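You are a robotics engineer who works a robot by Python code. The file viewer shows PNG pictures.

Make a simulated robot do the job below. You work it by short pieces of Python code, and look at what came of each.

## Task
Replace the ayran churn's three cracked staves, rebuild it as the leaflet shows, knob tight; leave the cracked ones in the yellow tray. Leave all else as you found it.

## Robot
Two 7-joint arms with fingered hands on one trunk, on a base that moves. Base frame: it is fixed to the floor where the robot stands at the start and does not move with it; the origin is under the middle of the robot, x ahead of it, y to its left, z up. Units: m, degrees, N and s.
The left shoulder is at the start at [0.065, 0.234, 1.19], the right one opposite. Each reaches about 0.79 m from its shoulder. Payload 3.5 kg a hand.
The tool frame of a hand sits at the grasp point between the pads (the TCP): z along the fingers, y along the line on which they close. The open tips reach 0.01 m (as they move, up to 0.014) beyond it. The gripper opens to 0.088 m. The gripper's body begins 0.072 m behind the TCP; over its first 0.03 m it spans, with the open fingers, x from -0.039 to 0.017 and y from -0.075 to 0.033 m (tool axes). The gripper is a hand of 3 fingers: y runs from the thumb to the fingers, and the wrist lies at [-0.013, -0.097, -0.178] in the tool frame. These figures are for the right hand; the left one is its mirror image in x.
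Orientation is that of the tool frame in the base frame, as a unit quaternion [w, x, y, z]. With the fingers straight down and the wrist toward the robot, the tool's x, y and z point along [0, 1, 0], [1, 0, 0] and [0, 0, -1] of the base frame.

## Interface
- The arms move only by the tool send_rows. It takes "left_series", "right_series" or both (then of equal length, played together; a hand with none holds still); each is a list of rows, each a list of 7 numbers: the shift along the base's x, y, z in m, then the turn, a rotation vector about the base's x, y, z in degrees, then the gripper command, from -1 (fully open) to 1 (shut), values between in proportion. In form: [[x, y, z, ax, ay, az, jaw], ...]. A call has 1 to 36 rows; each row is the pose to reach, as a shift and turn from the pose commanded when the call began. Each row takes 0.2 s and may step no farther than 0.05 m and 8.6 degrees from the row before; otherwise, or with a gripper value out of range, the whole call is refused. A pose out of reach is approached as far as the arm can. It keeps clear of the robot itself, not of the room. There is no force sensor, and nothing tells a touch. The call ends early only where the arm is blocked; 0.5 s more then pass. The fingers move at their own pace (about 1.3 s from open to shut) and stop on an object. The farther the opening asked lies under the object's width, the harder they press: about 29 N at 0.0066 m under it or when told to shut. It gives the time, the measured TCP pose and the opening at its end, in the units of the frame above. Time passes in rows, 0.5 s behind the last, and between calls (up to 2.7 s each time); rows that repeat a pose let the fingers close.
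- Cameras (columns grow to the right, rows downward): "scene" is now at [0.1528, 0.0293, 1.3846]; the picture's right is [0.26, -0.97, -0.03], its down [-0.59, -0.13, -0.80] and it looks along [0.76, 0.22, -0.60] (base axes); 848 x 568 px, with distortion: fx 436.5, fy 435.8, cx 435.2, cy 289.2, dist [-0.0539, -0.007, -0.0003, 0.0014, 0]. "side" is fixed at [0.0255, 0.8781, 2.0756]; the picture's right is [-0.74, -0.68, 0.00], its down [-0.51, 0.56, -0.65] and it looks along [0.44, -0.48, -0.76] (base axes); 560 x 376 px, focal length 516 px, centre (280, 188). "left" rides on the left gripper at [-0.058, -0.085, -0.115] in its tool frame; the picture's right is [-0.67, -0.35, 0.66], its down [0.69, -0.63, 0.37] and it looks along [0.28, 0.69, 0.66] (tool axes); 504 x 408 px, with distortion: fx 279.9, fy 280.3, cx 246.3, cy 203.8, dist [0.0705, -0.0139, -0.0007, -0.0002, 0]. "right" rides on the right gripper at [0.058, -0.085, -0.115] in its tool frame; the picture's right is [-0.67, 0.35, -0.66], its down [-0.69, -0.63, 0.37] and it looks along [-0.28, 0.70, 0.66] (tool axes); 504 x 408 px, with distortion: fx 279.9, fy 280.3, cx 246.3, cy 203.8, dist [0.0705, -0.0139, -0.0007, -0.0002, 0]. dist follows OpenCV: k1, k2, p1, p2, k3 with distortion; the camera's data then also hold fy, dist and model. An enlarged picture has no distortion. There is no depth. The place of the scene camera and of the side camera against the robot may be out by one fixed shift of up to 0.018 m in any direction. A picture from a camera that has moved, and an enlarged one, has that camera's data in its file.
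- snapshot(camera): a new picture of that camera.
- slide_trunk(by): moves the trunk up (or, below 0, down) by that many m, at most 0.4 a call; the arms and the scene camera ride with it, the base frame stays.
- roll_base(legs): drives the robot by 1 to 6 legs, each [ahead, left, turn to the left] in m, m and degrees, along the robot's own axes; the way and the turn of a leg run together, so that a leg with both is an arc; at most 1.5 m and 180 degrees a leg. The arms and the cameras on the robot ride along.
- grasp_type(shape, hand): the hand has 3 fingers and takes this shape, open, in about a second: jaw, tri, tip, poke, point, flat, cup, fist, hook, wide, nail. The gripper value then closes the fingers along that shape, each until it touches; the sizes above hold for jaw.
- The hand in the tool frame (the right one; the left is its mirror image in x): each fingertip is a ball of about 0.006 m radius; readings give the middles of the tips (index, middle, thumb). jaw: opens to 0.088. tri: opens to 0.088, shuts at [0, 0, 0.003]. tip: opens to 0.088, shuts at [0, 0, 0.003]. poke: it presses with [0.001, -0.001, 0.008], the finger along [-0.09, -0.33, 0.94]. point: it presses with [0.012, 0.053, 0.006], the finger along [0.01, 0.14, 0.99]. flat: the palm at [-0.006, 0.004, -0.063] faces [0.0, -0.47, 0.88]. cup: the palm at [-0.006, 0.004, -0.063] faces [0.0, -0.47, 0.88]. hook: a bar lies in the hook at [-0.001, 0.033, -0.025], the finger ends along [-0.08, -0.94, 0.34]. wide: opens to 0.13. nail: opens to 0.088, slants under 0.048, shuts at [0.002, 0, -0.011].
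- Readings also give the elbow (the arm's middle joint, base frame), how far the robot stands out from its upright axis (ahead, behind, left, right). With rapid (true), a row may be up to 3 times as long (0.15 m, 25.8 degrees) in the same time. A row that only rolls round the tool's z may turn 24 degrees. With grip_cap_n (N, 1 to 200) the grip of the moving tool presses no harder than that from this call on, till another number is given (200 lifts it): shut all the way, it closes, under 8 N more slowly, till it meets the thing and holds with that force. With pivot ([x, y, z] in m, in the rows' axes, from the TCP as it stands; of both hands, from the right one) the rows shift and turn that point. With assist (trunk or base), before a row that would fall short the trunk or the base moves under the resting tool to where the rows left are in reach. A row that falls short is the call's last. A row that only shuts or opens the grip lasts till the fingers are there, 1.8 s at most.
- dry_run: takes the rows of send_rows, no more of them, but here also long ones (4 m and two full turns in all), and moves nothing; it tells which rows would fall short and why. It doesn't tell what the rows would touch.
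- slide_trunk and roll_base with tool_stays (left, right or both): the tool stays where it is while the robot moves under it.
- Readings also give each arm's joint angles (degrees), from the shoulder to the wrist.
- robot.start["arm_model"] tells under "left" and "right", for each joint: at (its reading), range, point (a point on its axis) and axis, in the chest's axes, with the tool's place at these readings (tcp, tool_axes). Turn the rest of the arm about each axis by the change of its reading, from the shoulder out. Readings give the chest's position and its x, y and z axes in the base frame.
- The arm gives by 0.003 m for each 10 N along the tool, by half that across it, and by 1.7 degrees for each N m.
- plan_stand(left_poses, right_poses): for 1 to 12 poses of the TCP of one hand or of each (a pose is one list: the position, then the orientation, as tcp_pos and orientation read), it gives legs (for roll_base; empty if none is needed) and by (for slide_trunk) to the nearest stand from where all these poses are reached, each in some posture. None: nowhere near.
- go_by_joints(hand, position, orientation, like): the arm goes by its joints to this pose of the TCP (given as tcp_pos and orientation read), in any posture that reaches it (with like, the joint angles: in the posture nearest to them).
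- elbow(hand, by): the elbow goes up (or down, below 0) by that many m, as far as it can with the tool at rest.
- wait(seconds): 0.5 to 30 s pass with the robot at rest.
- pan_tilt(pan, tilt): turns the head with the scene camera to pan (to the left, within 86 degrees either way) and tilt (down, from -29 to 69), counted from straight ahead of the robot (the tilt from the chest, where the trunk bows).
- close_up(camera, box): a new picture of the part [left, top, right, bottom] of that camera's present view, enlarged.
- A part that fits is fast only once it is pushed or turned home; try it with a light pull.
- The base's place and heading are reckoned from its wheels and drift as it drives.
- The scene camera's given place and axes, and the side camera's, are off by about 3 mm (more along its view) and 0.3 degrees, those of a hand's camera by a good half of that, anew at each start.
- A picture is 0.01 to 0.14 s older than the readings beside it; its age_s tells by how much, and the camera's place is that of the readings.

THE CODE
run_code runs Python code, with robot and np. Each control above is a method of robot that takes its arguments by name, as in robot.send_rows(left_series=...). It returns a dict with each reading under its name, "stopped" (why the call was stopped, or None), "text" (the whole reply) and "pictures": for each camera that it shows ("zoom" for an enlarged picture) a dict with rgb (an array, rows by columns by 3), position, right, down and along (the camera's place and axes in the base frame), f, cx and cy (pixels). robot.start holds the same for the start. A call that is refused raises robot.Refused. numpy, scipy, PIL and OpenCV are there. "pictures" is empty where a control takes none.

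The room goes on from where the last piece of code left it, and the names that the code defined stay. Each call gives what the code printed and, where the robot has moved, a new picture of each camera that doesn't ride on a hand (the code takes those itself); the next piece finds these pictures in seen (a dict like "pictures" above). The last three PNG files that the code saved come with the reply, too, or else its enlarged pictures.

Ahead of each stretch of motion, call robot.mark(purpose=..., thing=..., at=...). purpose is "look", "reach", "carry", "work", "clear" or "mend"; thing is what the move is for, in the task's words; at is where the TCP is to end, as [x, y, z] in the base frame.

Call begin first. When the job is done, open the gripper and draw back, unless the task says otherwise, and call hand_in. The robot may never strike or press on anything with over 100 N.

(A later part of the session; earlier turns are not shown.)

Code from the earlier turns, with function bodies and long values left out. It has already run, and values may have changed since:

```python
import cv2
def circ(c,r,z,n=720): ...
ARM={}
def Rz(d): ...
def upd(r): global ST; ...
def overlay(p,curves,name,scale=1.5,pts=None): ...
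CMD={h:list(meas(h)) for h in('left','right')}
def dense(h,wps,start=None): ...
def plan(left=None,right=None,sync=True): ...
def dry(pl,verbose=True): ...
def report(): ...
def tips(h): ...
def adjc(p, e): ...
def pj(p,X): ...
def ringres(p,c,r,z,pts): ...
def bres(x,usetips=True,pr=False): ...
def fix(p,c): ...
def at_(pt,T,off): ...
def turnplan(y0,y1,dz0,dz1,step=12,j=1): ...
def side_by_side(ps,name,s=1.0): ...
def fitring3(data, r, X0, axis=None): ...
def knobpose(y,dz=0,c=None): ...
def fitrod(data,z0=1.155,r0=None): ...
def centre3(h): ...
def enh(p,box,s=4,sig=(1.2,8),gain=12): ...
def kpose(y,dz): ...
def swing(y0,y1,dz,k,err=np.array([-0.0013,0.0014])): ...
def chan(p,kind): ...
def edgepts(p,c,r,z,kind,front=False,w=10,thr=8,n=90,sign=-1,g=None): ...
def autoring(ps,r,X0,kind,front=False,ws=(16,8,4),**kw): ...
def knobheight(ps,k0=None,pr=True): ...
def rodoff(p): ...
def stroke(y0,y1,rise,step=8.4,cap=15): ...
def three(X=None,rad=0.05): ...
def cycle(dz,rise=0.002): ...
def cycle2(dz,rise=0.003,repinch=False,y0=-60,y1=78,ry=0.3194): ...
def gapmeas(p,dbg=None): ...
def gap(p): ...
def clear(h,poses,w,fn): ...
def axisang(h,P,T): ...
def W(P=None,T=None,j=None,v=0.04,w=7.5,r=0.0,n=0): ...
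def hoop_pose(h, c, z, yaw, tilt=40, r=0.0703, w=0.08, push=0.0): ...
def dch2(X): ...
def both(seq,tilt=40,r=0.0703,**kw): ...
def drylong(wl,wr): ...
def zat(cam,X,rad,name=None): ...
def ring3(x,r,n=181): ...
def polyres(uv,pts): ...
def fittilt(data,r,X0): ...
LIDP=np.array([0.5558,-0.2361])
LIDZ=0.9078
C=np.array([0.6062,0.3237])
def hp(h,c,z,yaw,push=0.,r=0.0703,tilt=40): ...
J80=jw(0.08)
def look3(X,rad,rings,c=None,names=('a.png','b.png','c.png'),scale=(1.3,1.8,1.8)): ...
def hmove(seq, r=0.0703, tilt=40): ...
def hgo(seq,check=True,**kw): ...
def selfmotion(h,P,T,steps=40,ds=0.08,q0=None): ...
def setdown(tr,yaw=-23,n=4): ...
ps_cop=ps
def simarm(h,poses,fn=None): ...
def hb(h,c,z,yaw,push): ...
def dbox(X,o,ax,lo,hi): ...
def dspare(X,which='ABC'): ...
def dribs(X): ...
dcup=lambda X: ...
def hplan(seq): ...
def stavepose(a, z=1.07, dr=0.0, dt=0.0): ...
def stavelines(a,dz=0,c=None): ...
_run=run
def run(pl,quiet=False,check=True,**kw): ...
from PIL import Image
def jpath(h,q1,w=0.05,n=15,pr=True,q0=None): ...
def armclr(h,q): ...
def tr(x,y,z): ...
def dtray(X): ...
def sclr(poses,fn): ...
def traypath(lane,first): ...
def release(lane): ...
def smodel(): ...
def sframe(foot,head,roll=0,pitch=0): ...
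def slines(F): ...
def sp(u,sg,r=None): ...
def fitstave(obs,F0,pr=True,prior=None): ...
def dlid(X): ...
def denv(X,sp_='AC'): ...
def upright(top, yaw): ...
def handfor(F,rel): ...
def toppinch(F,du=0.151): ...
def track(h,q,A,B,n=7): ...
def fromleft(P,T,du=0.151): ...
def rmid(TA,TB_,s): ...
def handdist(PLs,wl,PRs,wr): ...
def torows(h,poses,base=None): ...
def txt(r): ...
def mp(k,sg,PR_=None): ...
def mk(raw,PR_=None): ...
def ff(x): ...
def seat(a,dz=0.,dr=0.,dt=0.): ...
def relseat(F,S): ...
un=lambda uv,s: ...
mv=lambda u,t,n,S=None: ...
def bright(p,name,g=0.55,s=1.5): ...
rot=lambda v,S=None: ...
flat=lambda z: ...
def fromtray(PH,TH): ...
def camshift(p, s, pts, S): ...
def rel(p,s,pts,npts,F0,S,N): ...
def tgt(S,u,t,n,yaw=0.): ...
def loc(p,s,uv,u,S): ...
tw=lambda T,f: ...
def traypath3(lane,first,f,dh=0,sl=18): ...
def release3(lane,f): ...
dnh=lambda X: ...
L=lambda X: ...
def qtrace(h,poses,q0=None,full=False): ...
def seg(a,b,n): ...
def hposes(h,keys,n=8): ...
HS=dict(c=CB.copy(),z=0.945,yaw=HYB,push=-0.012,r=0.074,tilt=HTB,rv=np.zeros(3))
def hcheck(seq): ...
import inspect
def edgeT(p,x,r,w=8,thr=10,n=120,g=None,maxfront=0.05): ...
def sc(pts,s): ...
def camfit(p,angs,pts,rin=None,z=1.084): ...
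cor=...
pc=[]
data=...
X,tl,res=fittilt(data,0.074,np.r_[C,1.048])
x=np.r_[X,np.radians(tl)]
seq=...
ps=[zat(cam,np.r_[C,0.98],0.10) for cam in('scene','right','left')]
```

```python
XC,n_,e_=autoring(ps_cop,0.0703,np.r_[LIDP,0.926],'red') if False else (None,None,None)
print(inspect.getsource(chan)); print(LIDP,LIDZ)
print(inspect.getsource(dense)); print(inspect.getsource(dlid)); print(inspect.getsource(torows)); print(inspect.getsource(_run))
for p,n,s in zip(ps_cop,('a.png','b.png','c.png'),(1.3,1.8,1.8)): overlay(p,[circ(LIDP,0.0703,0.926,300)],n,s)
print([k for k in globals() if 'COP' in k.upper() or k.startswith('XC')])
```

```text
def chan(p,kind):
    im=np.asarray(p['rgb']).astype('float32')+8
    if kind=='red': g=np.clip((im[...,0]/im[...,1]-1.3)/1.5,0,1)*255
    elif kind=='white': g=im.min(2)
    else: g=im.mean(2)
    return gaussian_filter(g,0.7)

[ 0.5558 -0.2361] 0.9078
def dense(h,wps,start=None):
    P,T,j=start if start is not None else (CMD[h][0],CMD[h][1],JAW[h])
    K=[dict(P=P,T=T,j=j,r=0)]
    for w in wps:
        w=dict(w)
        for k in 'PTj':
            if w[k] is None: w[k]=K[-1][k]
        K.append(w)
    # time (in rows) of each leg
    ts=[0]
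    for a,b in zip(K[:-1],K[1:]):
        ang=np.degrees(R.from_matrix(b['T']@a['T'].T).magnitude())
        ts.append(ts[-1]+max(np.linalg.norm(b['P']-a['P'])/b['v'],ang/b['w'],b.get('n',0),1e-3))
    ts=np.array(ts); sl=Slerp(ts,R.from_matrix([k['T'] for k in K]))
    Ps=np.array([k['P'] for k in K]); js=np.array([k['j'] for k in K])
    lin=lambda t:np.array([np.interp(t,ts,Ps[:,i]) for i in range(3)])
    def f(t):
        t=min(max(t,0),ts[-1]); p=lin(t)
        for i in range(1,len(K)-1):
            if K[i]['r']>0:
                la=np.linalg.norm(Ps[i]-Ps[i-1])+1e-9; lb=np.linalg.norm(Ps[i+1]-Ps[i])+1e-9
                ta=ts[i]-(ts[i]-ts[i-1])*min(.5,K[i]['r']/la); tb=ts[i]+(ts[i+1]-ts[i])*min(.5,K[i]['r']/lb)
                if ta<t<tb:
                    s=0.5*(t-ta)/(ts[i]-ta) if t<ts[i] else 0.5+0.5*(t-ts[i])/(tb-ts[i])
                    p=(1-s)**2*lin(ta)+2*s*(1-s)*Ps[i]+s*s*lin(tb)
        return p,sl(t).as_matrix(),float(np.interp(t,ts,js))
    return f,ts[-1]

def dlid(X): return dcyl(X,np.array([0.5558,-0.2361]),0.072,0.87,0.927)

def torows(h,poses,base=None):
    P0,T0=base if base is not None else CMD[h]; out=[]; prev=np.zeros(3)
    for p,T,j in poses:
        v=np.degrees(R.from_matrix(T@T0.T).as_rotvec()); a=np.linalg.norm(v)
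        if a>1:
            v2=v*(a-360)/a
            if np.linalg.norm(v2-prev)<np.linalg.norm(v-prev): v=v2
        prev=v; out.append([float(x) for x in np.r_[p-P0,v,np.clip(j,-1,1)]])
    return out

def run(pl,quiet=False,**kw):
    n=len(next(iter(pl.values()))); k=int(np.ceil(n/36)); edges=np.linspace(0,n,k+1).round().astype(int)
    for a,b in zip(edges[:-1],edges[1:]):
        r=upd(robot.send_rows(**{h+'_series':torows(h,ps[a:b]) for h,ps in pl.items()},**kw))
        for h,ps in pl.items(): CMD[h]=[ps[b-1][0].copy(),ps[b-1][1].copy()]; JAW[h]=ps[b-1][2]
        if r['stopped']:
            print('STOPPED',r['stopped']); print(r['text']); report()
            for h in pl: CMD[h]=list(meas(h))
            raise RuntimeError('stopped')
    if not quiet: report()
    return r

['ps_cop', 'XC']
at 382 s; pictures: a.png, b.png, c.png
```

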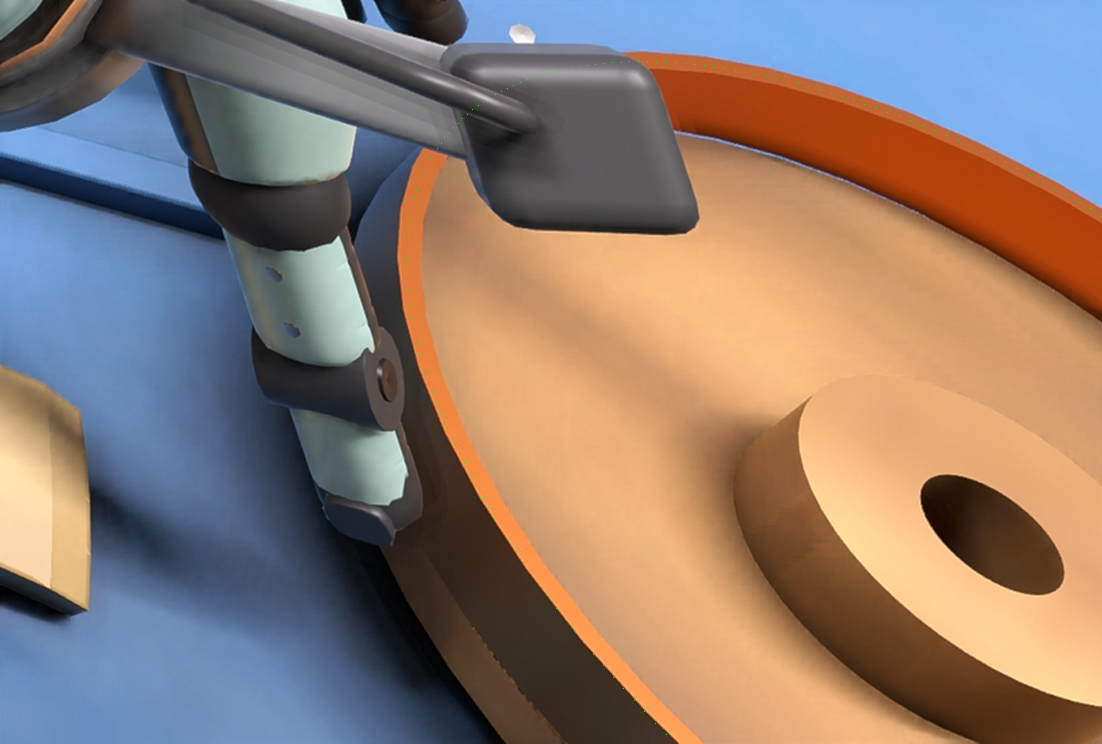

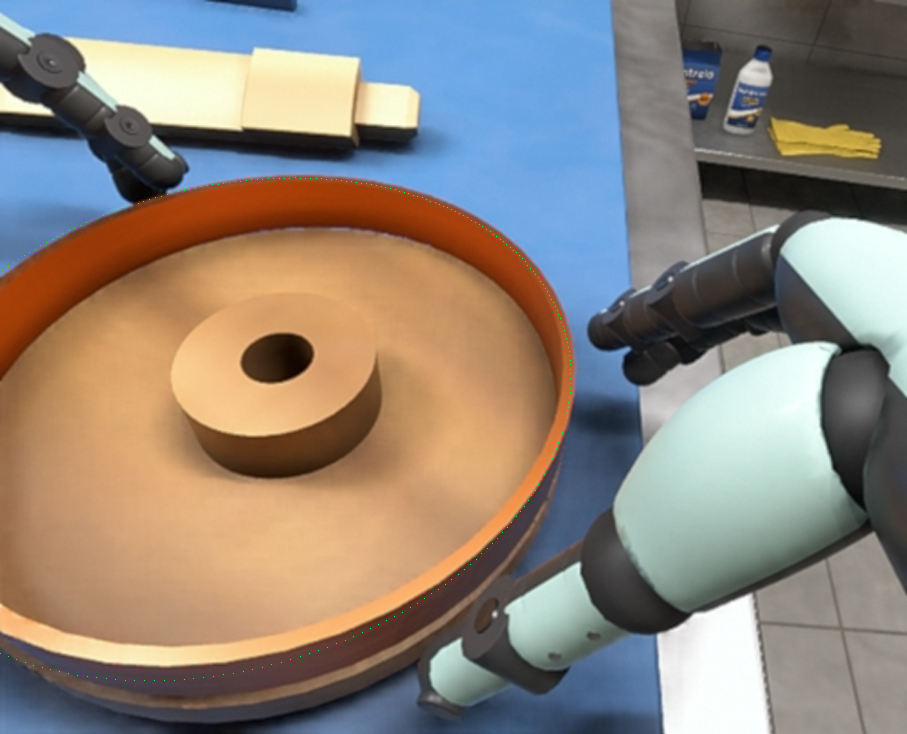

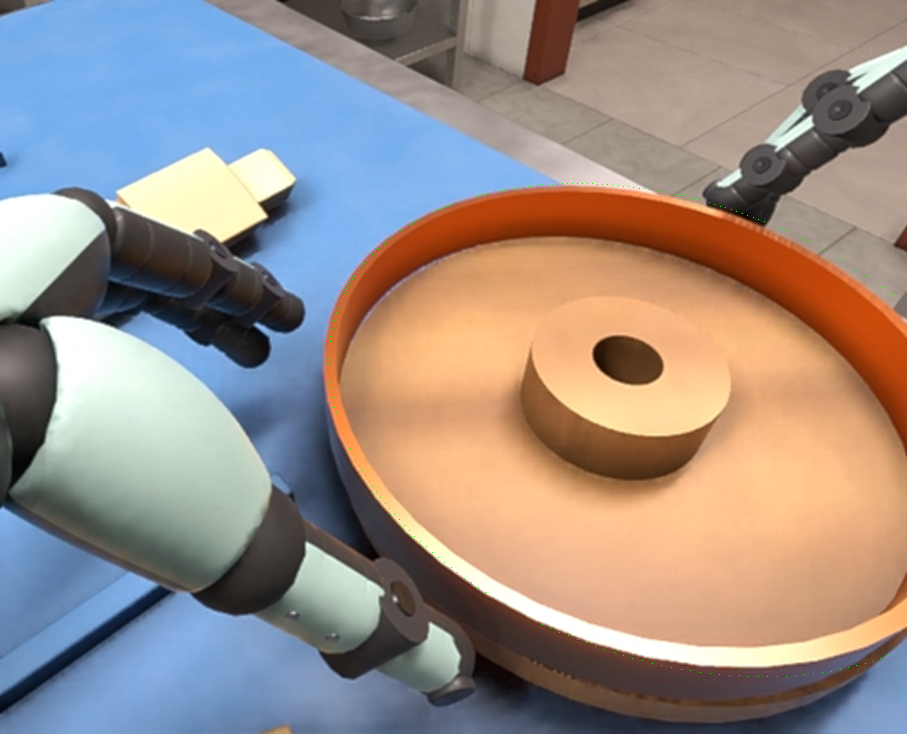

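```python
data=[(ps_cop[0],sc([(680,53),(800,70),(950,122),(1090,197),(420,147),(399,240),(412,350),(470,490),(560,618),(680,742)],1.3)),
 (ps_cop[1],sc([(10,272),(100,218),(200,186),(300,175),(400,186),(500,232),(560,310),(576,370),(555,460),(500,528),(400,600),(300,648),(200,664),(100,660),(20,630)],1.8)),
 (ps_cop[2],sc([(325,360),(345,285),(400,228),(480,195),(580,185),(680,199),(800,250),(900,318),(335,420),(400,533),(500,602),(600,648),(700,666),(800,660),(880,632)],1.8))]
XC,tl,res=fittilt(data,0.0703,np.r_[LIDP,0.926]); print(XC,tl,res)
cc=XC[:2].copy()
def tocop(tl=35,yw=-23):
    c0=HS['c']; out={}
    P1,T1=hp('left',c0,0.972,10,-0.012,0.074,29)
    P2,T2=hp('left',c0,1.12,8,-0.02,0.074,32)
    P3,T3=hp('left',c0+[0,-0.01],1.225,2,-0.01,0.074,35)
    P4,T4=hp('left',[0.60,0.12],1.225,-8,0,0.074,tl)
    P5,T5=hp('left',cc+[0.01,0.04],1.10,yw,-0.012,0.0703,tl)
    P6,T6=hp('left',cc,0.965,yw,-0.012,0.0703,tl)
    L=[W(P1,T1,J80,v=0.008,r=0.008),W(P2,T2,r=0.03,v=0.035),W(P3,T3,r=0.04),W(P4,T4,r=0.08,v=0.045),W(P5,T5,r=0.06,v=0.045),W(P6,T6,v=0.035)]
    P1,T1=hp('right',c0,0.972,10,-0.012,0.074,29)
    P2,T2=hp('right',c0+[0,-0.08],1.01,2,-0.012,0.074,30)
    P5,T5=hp('right',cc+[0.01,0.04],1.01,yw,-0.012,0.0703,tl)
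    P6,T6=hp('right',cc,0.965,yw,-0.012,0.0703,tl)
    Rr=[W(P1,T1,J80,v=0.008,r=0.008),W(P2,T2,r=0.04,v=0.035),W(P5,T5,r=0.04,v=0.035),W(P6,T6,v=0.02)]
    return plan(L,Rr,sync=False)
def chk(pl,fn=None,w=0.08):
    r=dry(pl,False); print(len(next(iter(pl.values()))),txt(r))
    for h in pl:
        Q,es,el=qtrace(h,pl[h],None,True); print(h,'end',np.round(Q[-1]),np.round(el[-1],2),'min',Q.min(0).round(),'max',Q.max(0).round(),'err',round(es.max(),4),'arm',min(armclr(h,q) for q in Q),'hand',clear(h,pl[h][3:],w,fn or dnh))
pl=tocop(); chk(pl)
```

```text
[ 0.5592 -0.2369  0.9235] [-0.3007 -1.0595] [ 0.7 -0.5 -0.9 -0.4 -0.2  0.6  0.1 -0.5  0.   1.3 -0.4 -0.4 -0.   0.  -0.2 -0.3 -0.  -1.1 -1.3  0.3  1.3 -0.4  0.1  0.   1.6  0.8  1.   1.   1.1  0.8  0.5  1.  -0.6  0.6 -1.5 -0.4 -1.2 -0.9 -0.2
  0.4]
26 ['every row is in reach']
left end [ 61.  -7. -41.  79.  51. -81.  84.] [0.43 0.21 1.  ] min [  22.   -7.  -41.   79.   51. -137.   71.] max [ 72.  58.  29. 125. 129. -81. 116.] err 0.0 arm 0.005 hand 0.012
right end [ 69. 119. -96. 131.  29. -13. 125.] [ 0.18 -0.44  1.28] min [ 66.  21. -96.  92.  29. -76. 118.] max [ 93. 120. -78. 143.  67. -13. 144.] err 0.0002 arm 0.089 hand 0.033
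at 382 s; pictures: scene, side
```

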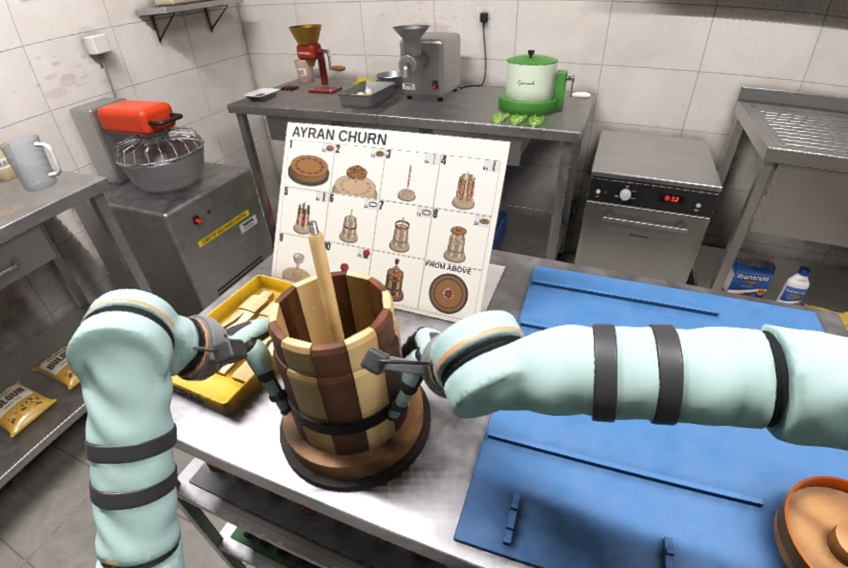

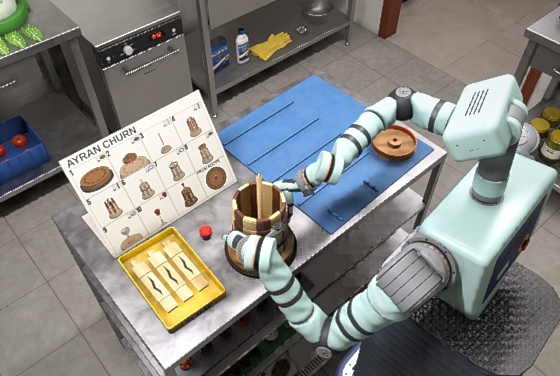

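```python
Q,es,el=qtrace('left',pl['left'],None,True)
for (P,T,j),q,e in zip(pl['left'],Q,el): print(np.round(P,3),np.round(q),np.round(e,2),armclr('left',q),clear('left',[(P,T,j)],0.08,dnh))
```

```text
[0.595 0.388 0.971] [  22.   17.   27.  125.   84. -130.   71.] [0.3  0.41 0.9 ] 0.081 0.0
[0.594 0.395 0.973] [  22.   18.   28.  124.   86. -131.   72.] [0.3  0.42 0.91] 0.087 0.006
[0.593 0.401 0.989] [  23.   22.   29.  124.   91. -133.   76.] [0.31 0.44 0.91] 0.098 0.011
[0.594 0.403 1.023] [  26.   29.   28.  123.   99. -136.   84.] [0.32 0.46 0.94] 0.113 0.012
[0.594 0.405 1.057] [  29.   35.   27.  122.  107. -137.   91.] [0.33 0.49 0.96] 0.13 0.016
[0.594 0.407 1.091] [  32.   42.   26.  121.  113. -137.   96.] [0.34 0.51 0.99] 0.147 0.02
[0.596 0.406 1.126] [  36.   48.   25.  118.  118. -136.   99.] [0.35 0.53 1.02] 0.164 0.042
[0.599 0.4   1.164] [  42.   53.   23.  114.  123. -135.  101.] [0.36 0.54 1.06] 0.177 0.072
[0.602 0.392 1.201] [  48.   57.   19.  110.  128. -135.  103.] [0.38 0.55 1.09] 0.187 0.067
[0.605 0.369 1.223] [  54.   58.   15.  109.  129. -134.  104.] [0.39 0.54 1.11] 0.183 0.059
[0.606 0.328 1.226] [  58.   56.    9.  111.  128. -132.  108.] [0.41 0.53 1.11] 0.163 0.043
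[0.607 0.284 1.226] [  62.   53.    4.  113.  125. -131.  111.] [0.43 0.51 1.12] 0.14 0.052
[0.608 0.24  1.225] [  66.   48.   -1.  114.  122. -129.  113.] [0.45 0.49 1.12] 0.115 0.075
[0.609 0.197 1.22 ] [  69.   43.   -6.  114.  118. -129.  115.] [0.46 0.46 1.12] 0.088 0.087
[0.608 0.155 1.21 ] [  71.   38.  -10.  114.  113. -128.  116.] [0.48 0.43 1.11] 0.06 0.108
[0.607 0.114 1.196] [  71.   32.  -14.  113.  107. -127.  116.] [0.48 0.4  1.1 ] 0.034 0.12
[0.606 0.073 1.18 ] [  72.   25.  -17.  112.  101. -125.  115.] [0.49 0.37 1.09] 0.014 0.139
[0.604 0.032 1.163] [  71.   18.  -20.  109.   94. -123.  112.] [0.49 0.33 1.08] 0.005 0.156
[ 0.603 -0.009  1.147] [  71.   12.  -22.  105.   87. -120.  108.] [0.48 0.3  1.07] 0.012 0.178
[ 0.602 -0.05   1.131] [  71.    6.  -25.  100.   80. -115.  104.] [0.48 0.27 1.06] 0.025 0.205
[ 0.6   -0.09   1.114] [  72.    1.  -27.   94.   74. -109.   98.] [0.47 0.24 1.06] 0.043 0.194
[ 0.598 -0.119  1.089] [  71.   -2.  -30.   89.   68. -103.   93.] [0.46 0.23 1.05] 0.059 0.161
[ 0.596 -0.136  1.063] [ 69.  -4. -32.  87.  64. -98.  91.] [0.45 0.22 1.04] 0.07 0.131
[ 0.594 -0.147  1.031] [ 66.  -6. -35.  85.  59. -93.  88.] [0.44 0.22 1.03] 0.079 0.098
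[ 0.592 -0.157  0.998] [ 63.  -7. -38.  82.  55. -87.  86.] [0.43 0.22 1.01] 0.088 0.065
[ 0.589 -0.167  0.966] [ 61.  -7. -41.  79.  51. -81.  84.] [0.43 0.21 1.  ] 0.097 0.033
at 382 s; pictures: none, as the robot has not moved
```

```python
def tocop(tl=35,yw=-23):
    c0=HS['c']; out={}
    P1,T1=hp('left',c0,0.972,10,-0.012,0.074,29)
    P2,T2=hp('left',c0,1.12,8,-0.02,0.074,32)
    P3,T3=hp('left',c0+[-0.005,-0.01],1.23,2,-0.01,0.074,35)
    P4,T4=hp('left',[0.565,0.08],1.23,-10,0,0.074,tl)
    P5,T5=hp('left',cc+[-0.005,0.03],1.12,yw,-0.012,0.0703,tl)
    P6,T6=hp('left',cc,0.965,yw,-0.012,0.0703,tl)
    L=[W(P1,T1,J80,v=0.008,r=0.008),W(P2,T2,r=0.03,v=0.035),W(P3,T3,r=0.04),W(P4,T4,r=0.08,v=0.045),W(P5,T5,r=0.06,v=0.045),W(P6,T6,v=0.035)]
    P1,T1=hp('right',c0,0.972,10,-0.012,0.074,29)
    P2,T2=hp('right',c0+[0.01,-0.08],1.0,4,-0.012,0.074,29)
    P5,T5=hp('right',cc+[0.02,0.05],1.0,yw,-0.012,0.0703,tl)
    P6,T6=hp('right',cc,0.965,yw,-0.012,0.0703,tl)
    Rr=[W(P1,T1,J80,v=0.008,r=0.008),W(P2,T2,r=0.04,v=0.035),W(P5,T5,r=0.04,v=0.035),W(P6,T6,v=0.02)]
    return plan(L,Rr,sync=False)
for tl in (35,30):
    pl=tocop(tl); chk(pl)
    Q=qtrace('right',pl['right'])
    sm=selfmotion('right',*pl['right'][-1][:2],steps=30,q0=Q[-1])
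    for q,e in sm[::3]: print(np.round(q),np.round(e,2))
print(np.degrees(ARM['right']['rng']).round())
```

```text
27 ['every row is in reach']
left end [ 62.  -6. -43.  79.  52. -80.  85.] [0.43 0.22 1.01] min [  22.   -6.  -43.   79.   52. -137.   71.] max [ 76.  60.  29. 125. 131. -80. 123.] err 0.0 arm 0.002 hand 0.012
right end [ 66. 119. -94. 131.  27. -13. 127.] [ 0.18 -0.44  1.28] min [ 65.  21. -94.  92.  27. -72. 122.] max [ 93. 119. -79. 141.  66. -13. 140.] err 0.0002 arm 0.089 hand 0.033
[  1. 127. -36. 129. -35. -16. 203.] [ 0.22 -0.41  1.33]
[  7. 125. -40. 130. -28. -14. 194.] [ 0.22 -0.42  1.32]
[ 12. 123. -45. 130. -21. -13. 185.] [ 0.21 -0.42  1.32]
[ 18. 122. -50. 130. -14. -12. 176.] [ 0.21 -0.43  1.31]
[ 24. 121. -55. 131.  -7. -12. 167.] [ 0.2  -0.43  1.31]
[ 31. 121. -61. 131.  -0. -12. 159.] [ 0.2  -0.43  1.3 ]
[ 38. 120. -67. 131.   7. -12. 152.] [ 0.19 -0.43  1.3 ]
[ 45. 120. -74. 131.  13. -12. 145.] [ 0.19 -0.44  1.29]
[ 53. 119. -81. 131.  18. -12. 138.] [ 0.19 -0.44  1.29]
[ 61. 119. -89. 131.  24. -13. 131.] [ 0.18 -0.44  1.29]
[ 69. 119. -97. 131.  29. -13. 125.] [ 0.18 -0.44  1.28]
[  77.  120. -104.  131.   34.  -14.  120.] [ 0.18 -0.44  1.28]
[  86.  120. -112.  131.   39.  -15.  114.] [ 0.17 -0.44  1.27]
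[  94.  121. -120.  131.   43.  -16.  108.] [ 0.17 -0.44  1.26]
[ 103.  122. -128.  130.   48.  -18.  103.] [ 0.16 -0.45  1.26]
[ 111.  123. -135.  130.   53.  -20.   97.] [ 0.16 -0.45  1.25]
[ 119.  126. -142.  130.   58.  -23.   91.] [ 0.15 -0.45  1.23]
[ 128.  129. -148.  129.   64.  -27.   86.] [ 0.14 -0.45  1.21]
[ 136.  133. -152.  129.   69.  -32.   80.] [ 0.13 -0.44  1.19]
[ 143.  139. -155.  128.   73.  -39.   75.] [ 0.12 -0.44  1.16]
27 ['every row is in reach']
left end [ 66.  -5. -45.  78.  53. -83.  88.] [0.44 0.21 1.02] min [  22.   -5.  -45.   78.   53. -137.   71.] max [ 80.  60.  29. 125. 131. -83. 124.] err 0.0 arm 0.008 hand 0.012
right end [ 66. 119. -92. 133.  41. -21. 116.] [ 0.18 -0.44  1.28] min [ 66.  21. -92.  92.  41. -73. 116.] max [ 93. 119. -80. 141.  66. -21. 140.] err 0.0002 arm 0.089 hand 0.033
[ -2. 129. -31. 131. -15. -16. 183.] [ 0.23 -0.4   1.34]
[  2. 127. -34. 131.  -7. -16. 173.] [ 0.22 -0.41  1.33]
[  7. 125. -37. 131.   1. -15. 164.] [ 0.22 -0.42  1.33]
[ 12. 124. -42. 131.   9. -16. 155.] [ 0.21 -0.42  1.32]
[ 18. 122. -47. 132.  16. -16. 147.] [ 0.21 -0.42  1.31]
[ 25. 121. -53. 132.  23. -17. 139.] [ 0.2  -0.43  1.31]
[ 33. 120. -60. 132.  28. -17. 133.] [ 0.2  -0.43  1.3 ]
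[ 42. 120. -68. 133.  32. -18. 127.] [ 0.19 -0.43  1.3 ]
[ 51. 119. -77. 133.  36. -19. 123.] [ 0.19 -0.44  1.29]
[ 60. 119. -86. 133.  39. -20. 119.] [ 0.19 -0.44  1.29]
[ 70. 119. -95. 133.  42. -21. 115.] [ 0.18 -0.44  1.28]
[  79.  119. -104.  133.   44.  -22.  112.] [ 0.18 -0.44  1.27]
[  88.  120. -112.  133.   47.  -23.  108.] [ 0.17 -0.44  1.27]
[  98.  120. -121.  132.   50.  -25.  105.] [ 0.17 -0.45  1.26]
[ 107.  122. -130.  132.   53.  -26.  101.] [ 0.17 -0.45  1.25]
[ 117.  124. -138.  131.   56.  -29.   97.] [ 0.16 -0.45  1.24]
[ 126.  126. -145.  131.   60.  -32.   92.] [ 0.15 -0.45  1.22]
[ 134.  130. -151.  130.   64.  -37.   87.] [ 0.14 -0.45  1.2 ]
[ 142.  136. -154.  130.   68.  -43.   82.] [ 0.13 -0.44  1.17]
[ 149.  143. -156.  130.   72.  -51.   78.] [ 0.13 -0.44  1.14]
[[ -66.  170.]
 [ -23.  147.]
 [-147.  147.]
 [   2.  144.]
 [-164.  164.]
 [-164.  164.]
 [-172.  172.]]
at 382 s; pictures: scene, side
```

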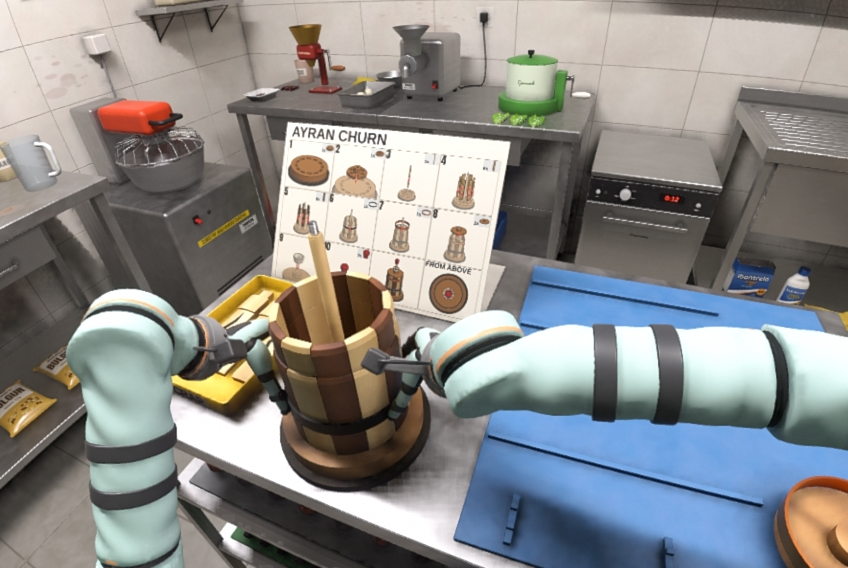

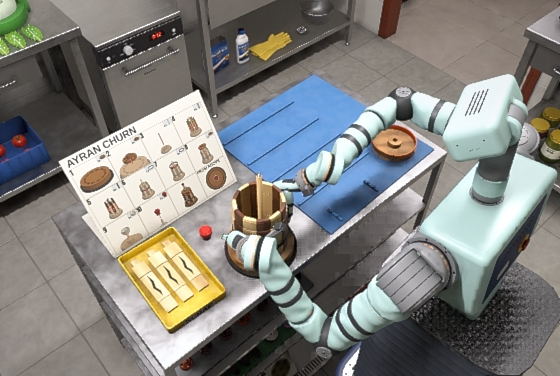

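```python
def hposes(s0,seq):
    old=dict(HS); HS.update(s0)
    try: pl,s=hplan(seq)
    finally: HS.update(old)
    return pl
def summ(h,poses,q0,tag=''):
    Q,es,el=qtrace(h,poses,q0,True); print(tag,h,'end',np.round(Q[-1]),np.round(el[-1],2),'min',Q.min(0).round(),'max',Q.max(0).round(),'err',round(es.max(),4),'arm',min(armclr(h,q) for q in Q)); return Q[-1]
tl=31; yw=-23
pl=tocop(tl)
S0=dict(c=cc,z=0.9155,yaw=yw,push=0.0075,r=0.0703,tilt=tl,rv=np.zeros(3))
back=[dict(z=0.945,v=0.009,k=0.008),dict(c=[0.62,-0.08],z=1.05,yaw=-14,v=0.03,k=0.08),dict(c=[0.635,0.14],z=1.21,yaw=0,v=0.03,k=0.05),dict(c=C,z=1.22,yaw=10,v=0.025,k=0.012),dict(z=1.056,v=0.02)]
pb=hposes(S0,back)
Q=qtrace('left',pl['left']); k=9; print(np.round(pl['left'][k][0],3))
sm=selfmotion('left',*pl['left'][k][:2],steps=30,q0=Q[k])
for ez in (1.11,1.17,1.22,1.27,1.32):
    q,e=min(sm,key=lambda a:abs(a[1][2]-ez)); print(ez,np.round(q),np.round(e,2))
    q1=summ('left',pl['left'][k:],q,'  out'); summ('left',pb['left'],q1,'  back')
q1=summ('right',pl['right'],None); summ('right',pb['right'],q1)
```

```text
[0.598 0.375 1.225]
1.11 [  53.   60.   16.  109.  131. -134.  105.] [0.38 0.55 1.11]
  out left end [ 65.  -5. -45.  79.  53. -82.  88.] [0.44 0.22 1.02] min [  53.   -5.  -45.   79.   53. -134.   88.] max [ 79.  60.  16. 118. 131. -82. 123.] err 0.0 arm 0.006
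  back left end [  28.   37.   22.  125.  102. -131.   94.] [0.33 0.5  0.97] min [  28.   -8.  -49.   73.   47. -131.   86.] max [ 70.  64.  22. 125. 125. -75. 119.] err 0.0001 arm 0.007
1.17 [  47.   81.    4.  109.  127. -100.   87.] [0.32 0.6  1.17]
  out left end [ 76.   3. -60.  79.  61. -72.  97.] [0.48 0.24 1.07] min [  47.    3.  -60.   79.   61. -102.   87.] max [ 90.  81.   4. 118. 127. -72. 116.] err 0.0 arm 0.031
  back left end [ 17.  79.   3. 124.  95. -74.  86.] [0.25 0.61 1.12] min [ 17.  -1. -63.  73.  55. -99.  86.] max [ 80.  93.   4. 124. 122. -66. 112.] err 0.0001 arm 0.001
1.22 [ 47.  92.  -5. 109. 129. -85.  78.] [0.28 0.61 1.22]
  out left end [ 80.   5. -64.  79.  62. -68. 100.] [0.48 0.24 1.09] min [ 47.   5. -64.  79.  62. -95.  78.] max [ 93.  92.  -5. 119. 129. -68. 115.] err 0.0 arm 0.031
  back left end [ 35. 105. -30. 126.  94. -43.  83.] [0.24 0.61 1.25] min [ 35.   1. -67.  74.  57. -92.  79.] max [ 84. 108. -21. 126. 124. -43. 112.] err 0.0001 arm 0.004
1.27 [ 65. 104. -32. 110. 134. -69.  68.] [0.25 0.6  1.27]
  out left end [ 84.   7. -70.  79.  64. -63. 103.] [0.49 0.25 1.11] min [ 65.   7. -70.  79.  64. -87.  68.] max [ 98. 104. -32. 119. 134. -63. 114.] err 0.0001 arm 0.034
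  back left end [ 56. 107. -52. 127.  92. -40.  83.] [0.24 0.6  1.26] min [ 56.   2. -72.  74.  59. -84.  79.] max [ 90. 109. -40. 127. 124. -40. 112.] err 0.0001 arm 0.014
1.32 [ 80. 106. -49. 111. 135. -67.  66.] [0.25 0.6  1.28]
  out left end [ 89.   9. -75.  79.  66. -58. 106.] [0.5  0.25 1.13] min [ 80.   9. -75.  79.  66. -80.  66.] max [103. 106. -48. 119. 135. -58. 113.] err 0.0 arm 0.041
  back left end [ 70. 107. -68. 127.  91. -38.  83.] [0.24 0.6  1.27] min [ 70.   4. -78.  74.  60. -76.  78.] max [ 97. 109. -55. 127. 124. -38. 113.] err 0.0001 arm 0.03
 right end [ 66. 119. -92. 133.  39. -19. 118.] [ 0.18 -0.44  1.28] min [ 66.  21. -92.  92.  39. -73. 117.] max [ 93. 119. -80. 141.  66. -19. 140.] err 0.0002 arm 0.089
 right end [109.  23. -85.  91.  78. -60. 127.] [ 0.5  -0.13  1.26] min [  70.   23. -101.   82.   17.  -72.  114.] max [122. 113. -76. 136. 104. -24. 140.] err 0.0001 arm 0.123
at 382 s; pictures: none, as the robot has not moved
```

```python
tl=31; yw=-23; c0=HS['c'].copy(); u=Rz(10)@np.array([0,1.,0])
P2,T2=hp('left',c0,1.12,8,-0.02,0.074,30); P3,T3=hp('left',c0+[-0.005,-0.005],1.228,2,-0.012,0.074,31)
L=[W(CMD['left'][0]+u*0.022,None,J80,v=0.008,r=0.006),W(P2,T2,r=0.03,v=0.03),W(P3,T3,v=0.03)]
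P2,T2=hp('right',c0+[0.01,-0.08],1.0,4,-0.012,0.074,29); P5,T5=hp('right',cc+[0.02,0.05],1.0,yw,-0.012,0.0703,tl); P6,T6=hp('right',cc,0.965,yw,-0.012,0.0703,tl)
Rr=[W(CMD['right'][0]-u*0.022,None,J80,v=0.008,r=0.006),W(P2,T2,r=0.04,v=0.035),W(P5,T5,r=0.04,v=0.04),W(P6,T6,v=0.025)]
pl=plan(L,Rr,sync=False); chk(pl)
robot.mark(purpose='reach',thing='copper hoop',at=[float(v) for v in P6])
run(pl)
ps=[zat(cam,np.r_[C,0.99],0.12) for cam in('scene','side','left')]
for p,n,s in zip(ps,('a.png','b.png','c.png'),(1.3,1.8,1.8)): overlay(p,[circ(C,0.074,0.978,150),circ(C,0.074,0.960,150)],n,s)
```

```text
19 ['every row is in reach']
left end [  53.   63.   15.  107.  132. -136.  102.] [0.38 0.56 1.12] min [  22.   16.   15.  107.   82. -137.   68.] max [  53.   63.   29.  125.  132. -129.  102.] err 0.0002 arm 0.08 hand 0.013
right end [ 66. 119. -91. 133.  39. -19. 118.] [ 0.18 -0.44  1.28] min [ 66.  21. -91.  93.  39. -73. 117.] max [ 92. 119. -80. 141.  66. -19. 140.] err 0.0002 arm 0.09 hand 0.033
left P [0.5979 0.3979 1.2299] err mm [-1.4  1.7  1. ] deg [0.2 0.  0.2] w 0.0806 q [53.4, 63.9, 15.1, 107.0, 132.7, -135.0, 102.9] elb [0.3742, 0.5621, 1.1312]
right P [ 0.5287 -0.3065  0.9644] err mm [-0.7  0.8 -1.5] deg [-0.3 -0.1 -0. ] w 0.0783 q [64.4, 119.7, -90.3, 133.2, 37.1, -19.0, 119.6] elb [0.1826, -0.4398, 1.2833]
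at 386 s; pictures: scene, side, a.png, b.png, c.png
```

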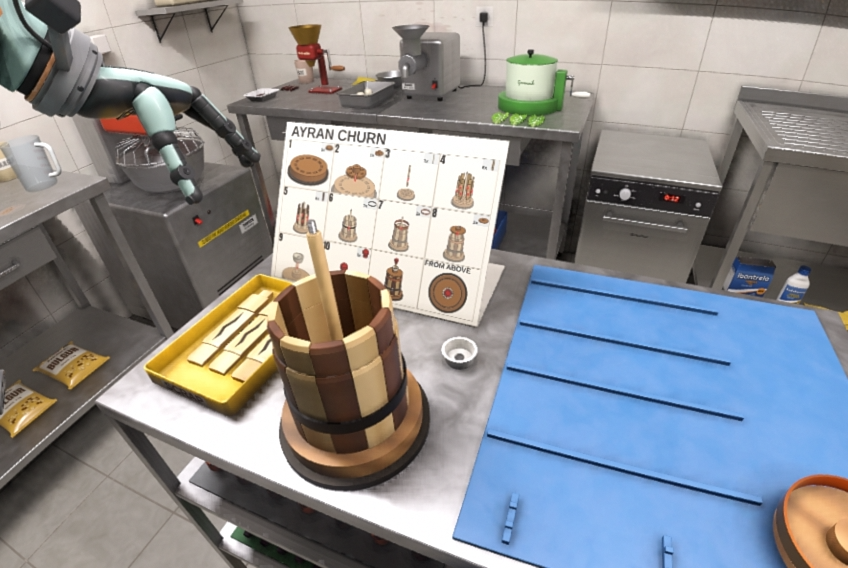

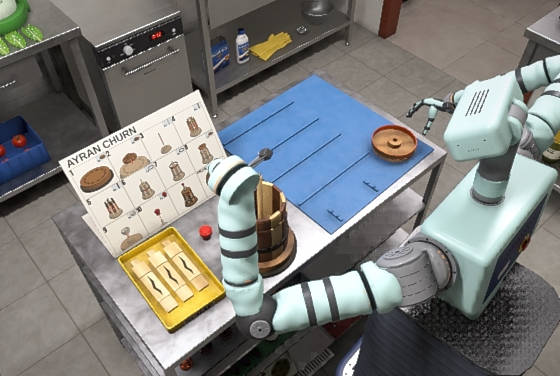

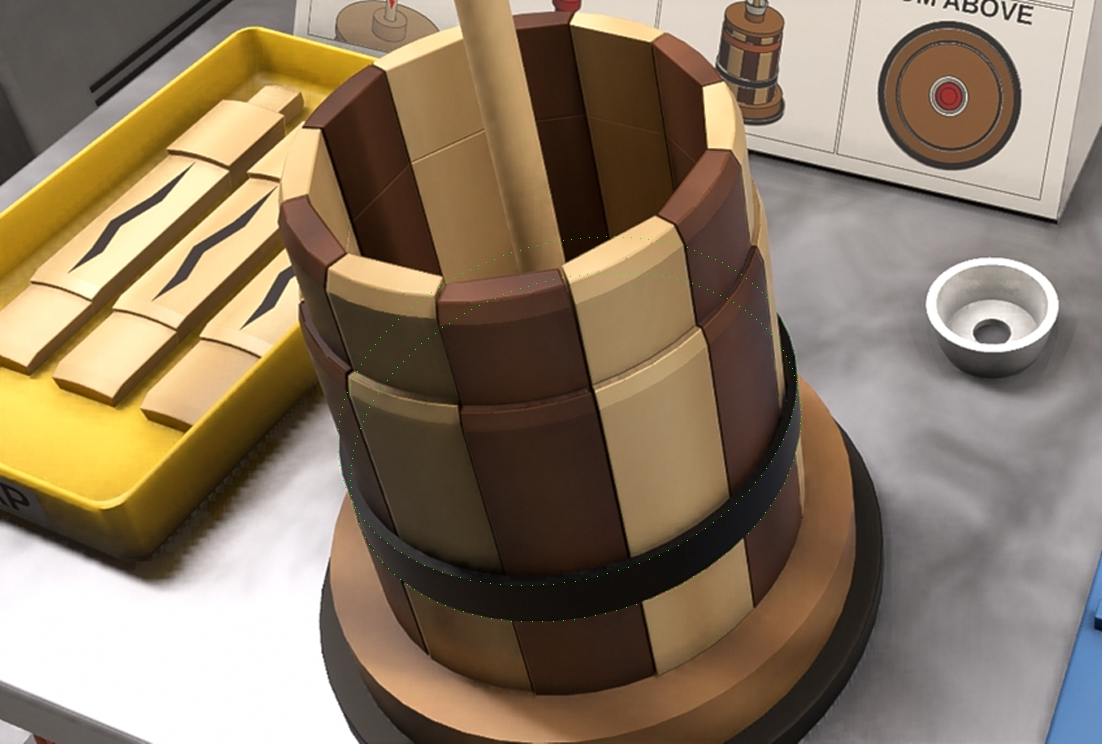

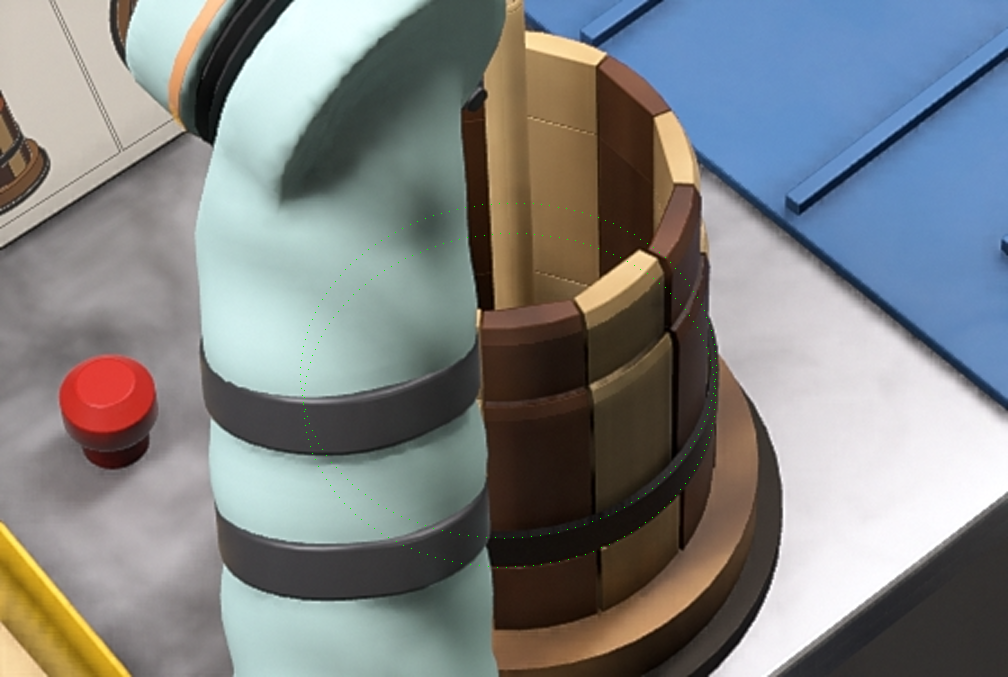

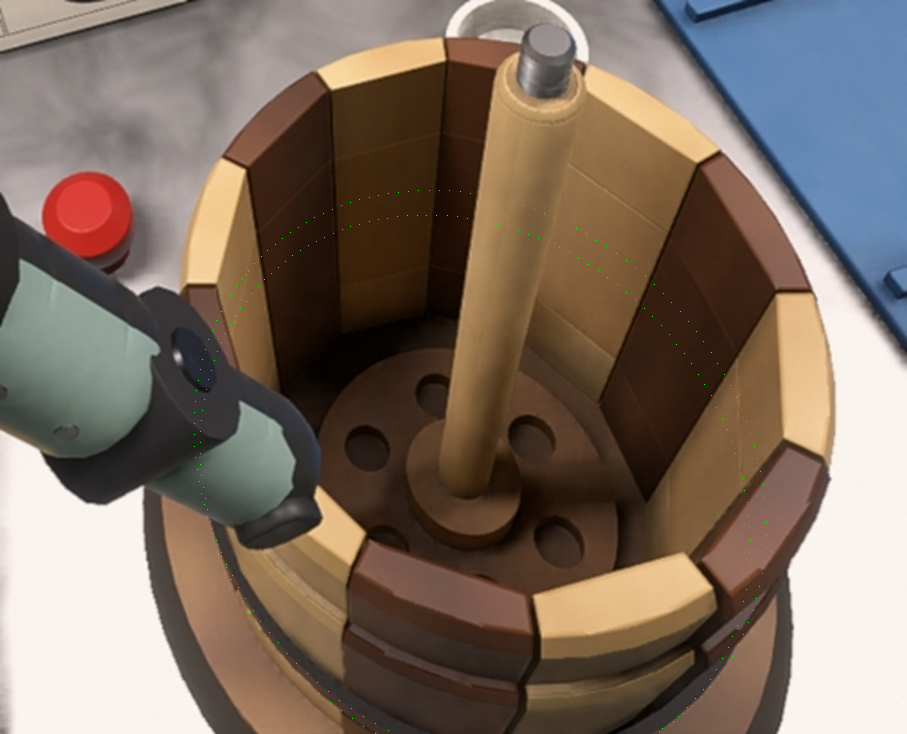

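```python
zl=zat('left',np.r_[C,1.084],0.075); zs=zat('scene',np.r_[C,1.084],0.06); zd=zat('side',np.r_[C,1.084],0.07)
def topview(p,z=1.084,half=0.085,n=850):
    g=np.linspace(half,-half,n); Y,X=np.meshgrid(g,g); P=np.c_[C[0]+X.ravel(),C[1]+Y.ravel(),np.full(n*n,z)]
    uv=pj(p,P).astype('float32'); return cv2.remap(np.asarray(p['rgb']).astype('uint8'),uv[:,0].reshape(n,n),uv[:,1].reshape(n,n),cv2.INTER_CUBIC)
def tv(p,name,z=1.084,rs=(0.057,0.066),half=0.085,n=850):
    im=topview(p,z,half,n)
    for r in rs:
        for a in np.arange(0,360,1.5):
            im[int(round((n-1)/2-r*np.cos(np.radians(a))/half*(n-1)/2)),int(round((n-1)/2-r*np.sin(np.radians(a))/half*(n-1)/2))]=(0,255,0)
    Image.fromarray(im).save(name)
tv(zl,'a.png'); tv(zs,'b.png'); tv(zd,'c.png')
```

```text
at 386 s; pictures: a.png, b.png, c.png
```

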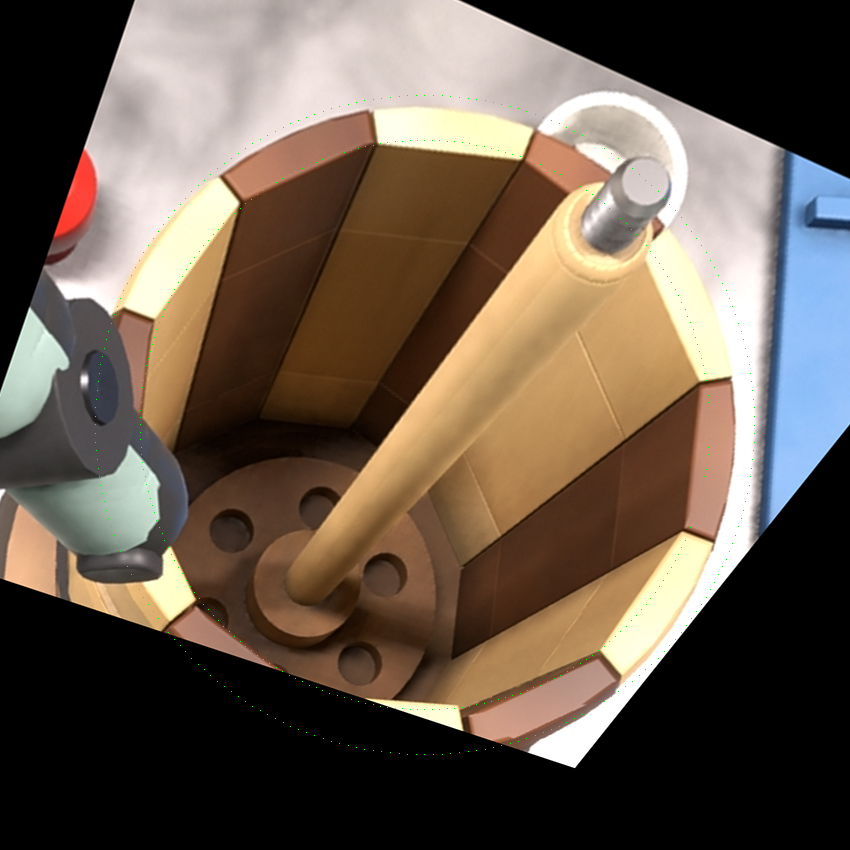

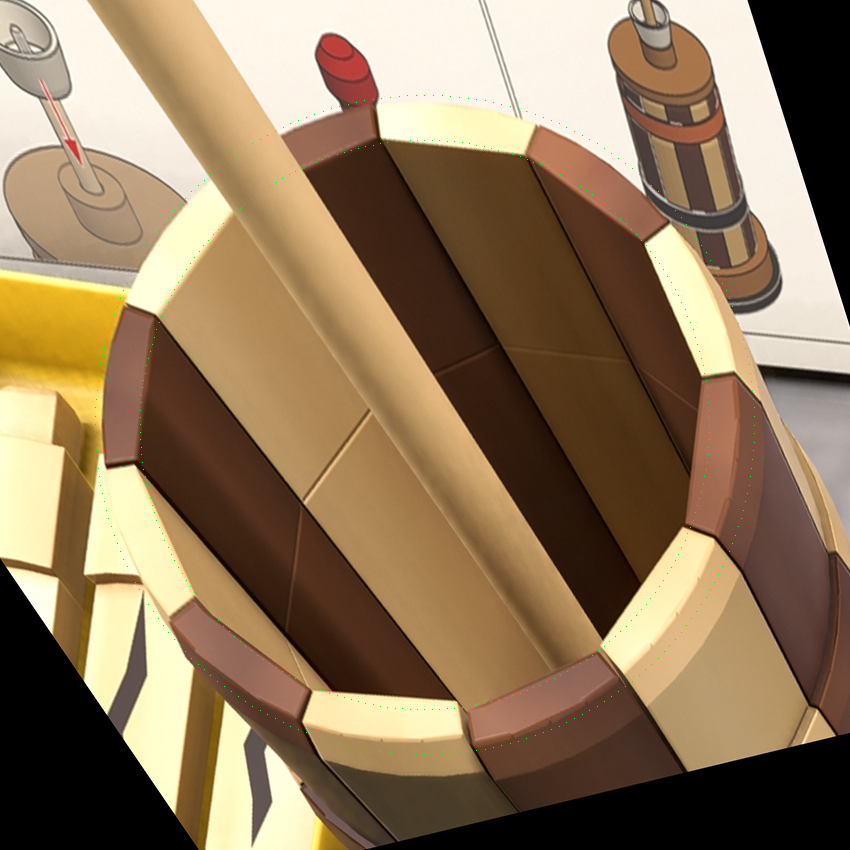

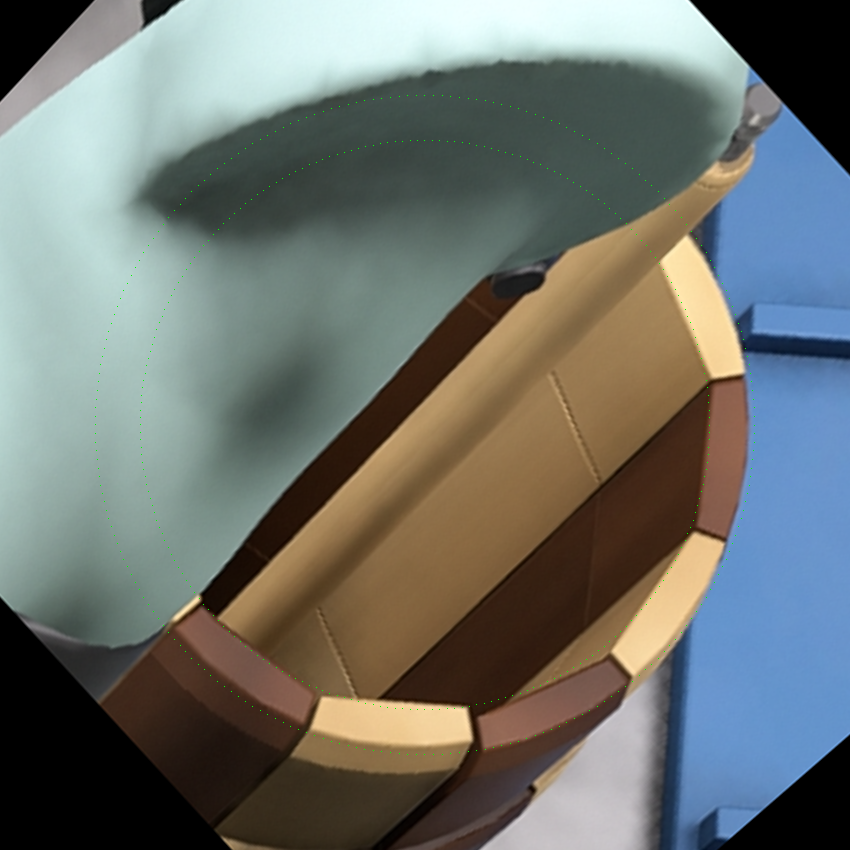

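```python
robot.mark(purpose='reach',thing='copper hoop',at=[float(v) for v in hp('left',cc,0.9155,yw,0.0075,0.0703,tl)[0]])
r=upd(robot.elbow(hand='left',by=0.14)); print(txt(r)); report()
P4,T4=hp('left',[0.575,0.08],1.235,-10,0,0.074,tl)
P5,T5=hp('left',cc+[-0.0,0.03],1.13,yw,-0.012,0.0703,tl)
P6,T6=hp('left',cc,0.965,yw,-0.012,0.0703,tl)
pl=plan([W(P4,T4,J80,r=0.08,v=0.045),W(P5,T5,r=0.06,v=0.045),W(P6,T6,v=0.035)]); chk(pl)
```

```text
['time: 387.6', 'left_tcp_pos: [0.5981, 0.3983, 1.2296]', 'left_orientation: [0.19, 0.646, 0.715, -0.188]', 'left_width: 0.0806', 'left_shape: jaw', 'left_joint angles: [58.8, 102.6, -22.6, 107.2, 134.3, -77.8, 69.3]', 'left_elbow: [0.2585, 0.6056, 1.265]', 'right_tcp_pos: [0.5292, -0.3065, 0.9642]', 'right_orientation: [-0.147, 0.819, 0.509, 0.221]', 'right_width: 0.0783', 'right_shape: jaw', 'right_joint angles: [64.5, 119.4, -90.5, 133.0, 37.2, -19.2, 119.6]', 'right_elbow: [0.1816, -0.4401, 1.2816]', 'trunk travel left (down, up): [-0.249, 0.205]', 'robot x, y, heading: [0.142, 0.0816, 0.1]', 'stands out: [0.52, 0.261, 0.591, 0.59]', 'chest position: [0.1458, 0.0811, 1.1723]', 'chest axes: [[0.9934, -0.0008, -0.1144], [0.0008, 1.0, 0.0001], [0.1144, -0.0002, 0.9934]]', 'head pan, tilt: [15.1, 30.9]']
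left P [0.5981 0.3983 1.2296] err mm [-1.2  2.1  0.7] deg [-0.   0.3  0.4] w 0.0806 q [58.8, 102.6, -22.6, 107.2, 134.3, -77.8, 69.3] elb [0.2585, 0.6056, 1.265]
right P [ 0.5292 -0.3065  0.9642] err mm [-0.2  0.8 -1.7] deg [-0.3 -0.1 -0. ] w 0.0783 q [64.5, 119.4, -90.5, 133.0, 37.2, -19.2, 119.6] elb [0.1816, -0.4401, 1.2816]
18 ['every row is in reach']
left end [ 82.   6. -67.  79.  63. -66. 102.] [0.49 0.24 1.1 ] min [ 65.   6. -67.  79.  63. -92.  78.] max [ 97.  96. -24. 117. 130. -66. 113.] err 0.0001 arm 0.031 hand 0.033
at 388 s; pictures: scene, side
```

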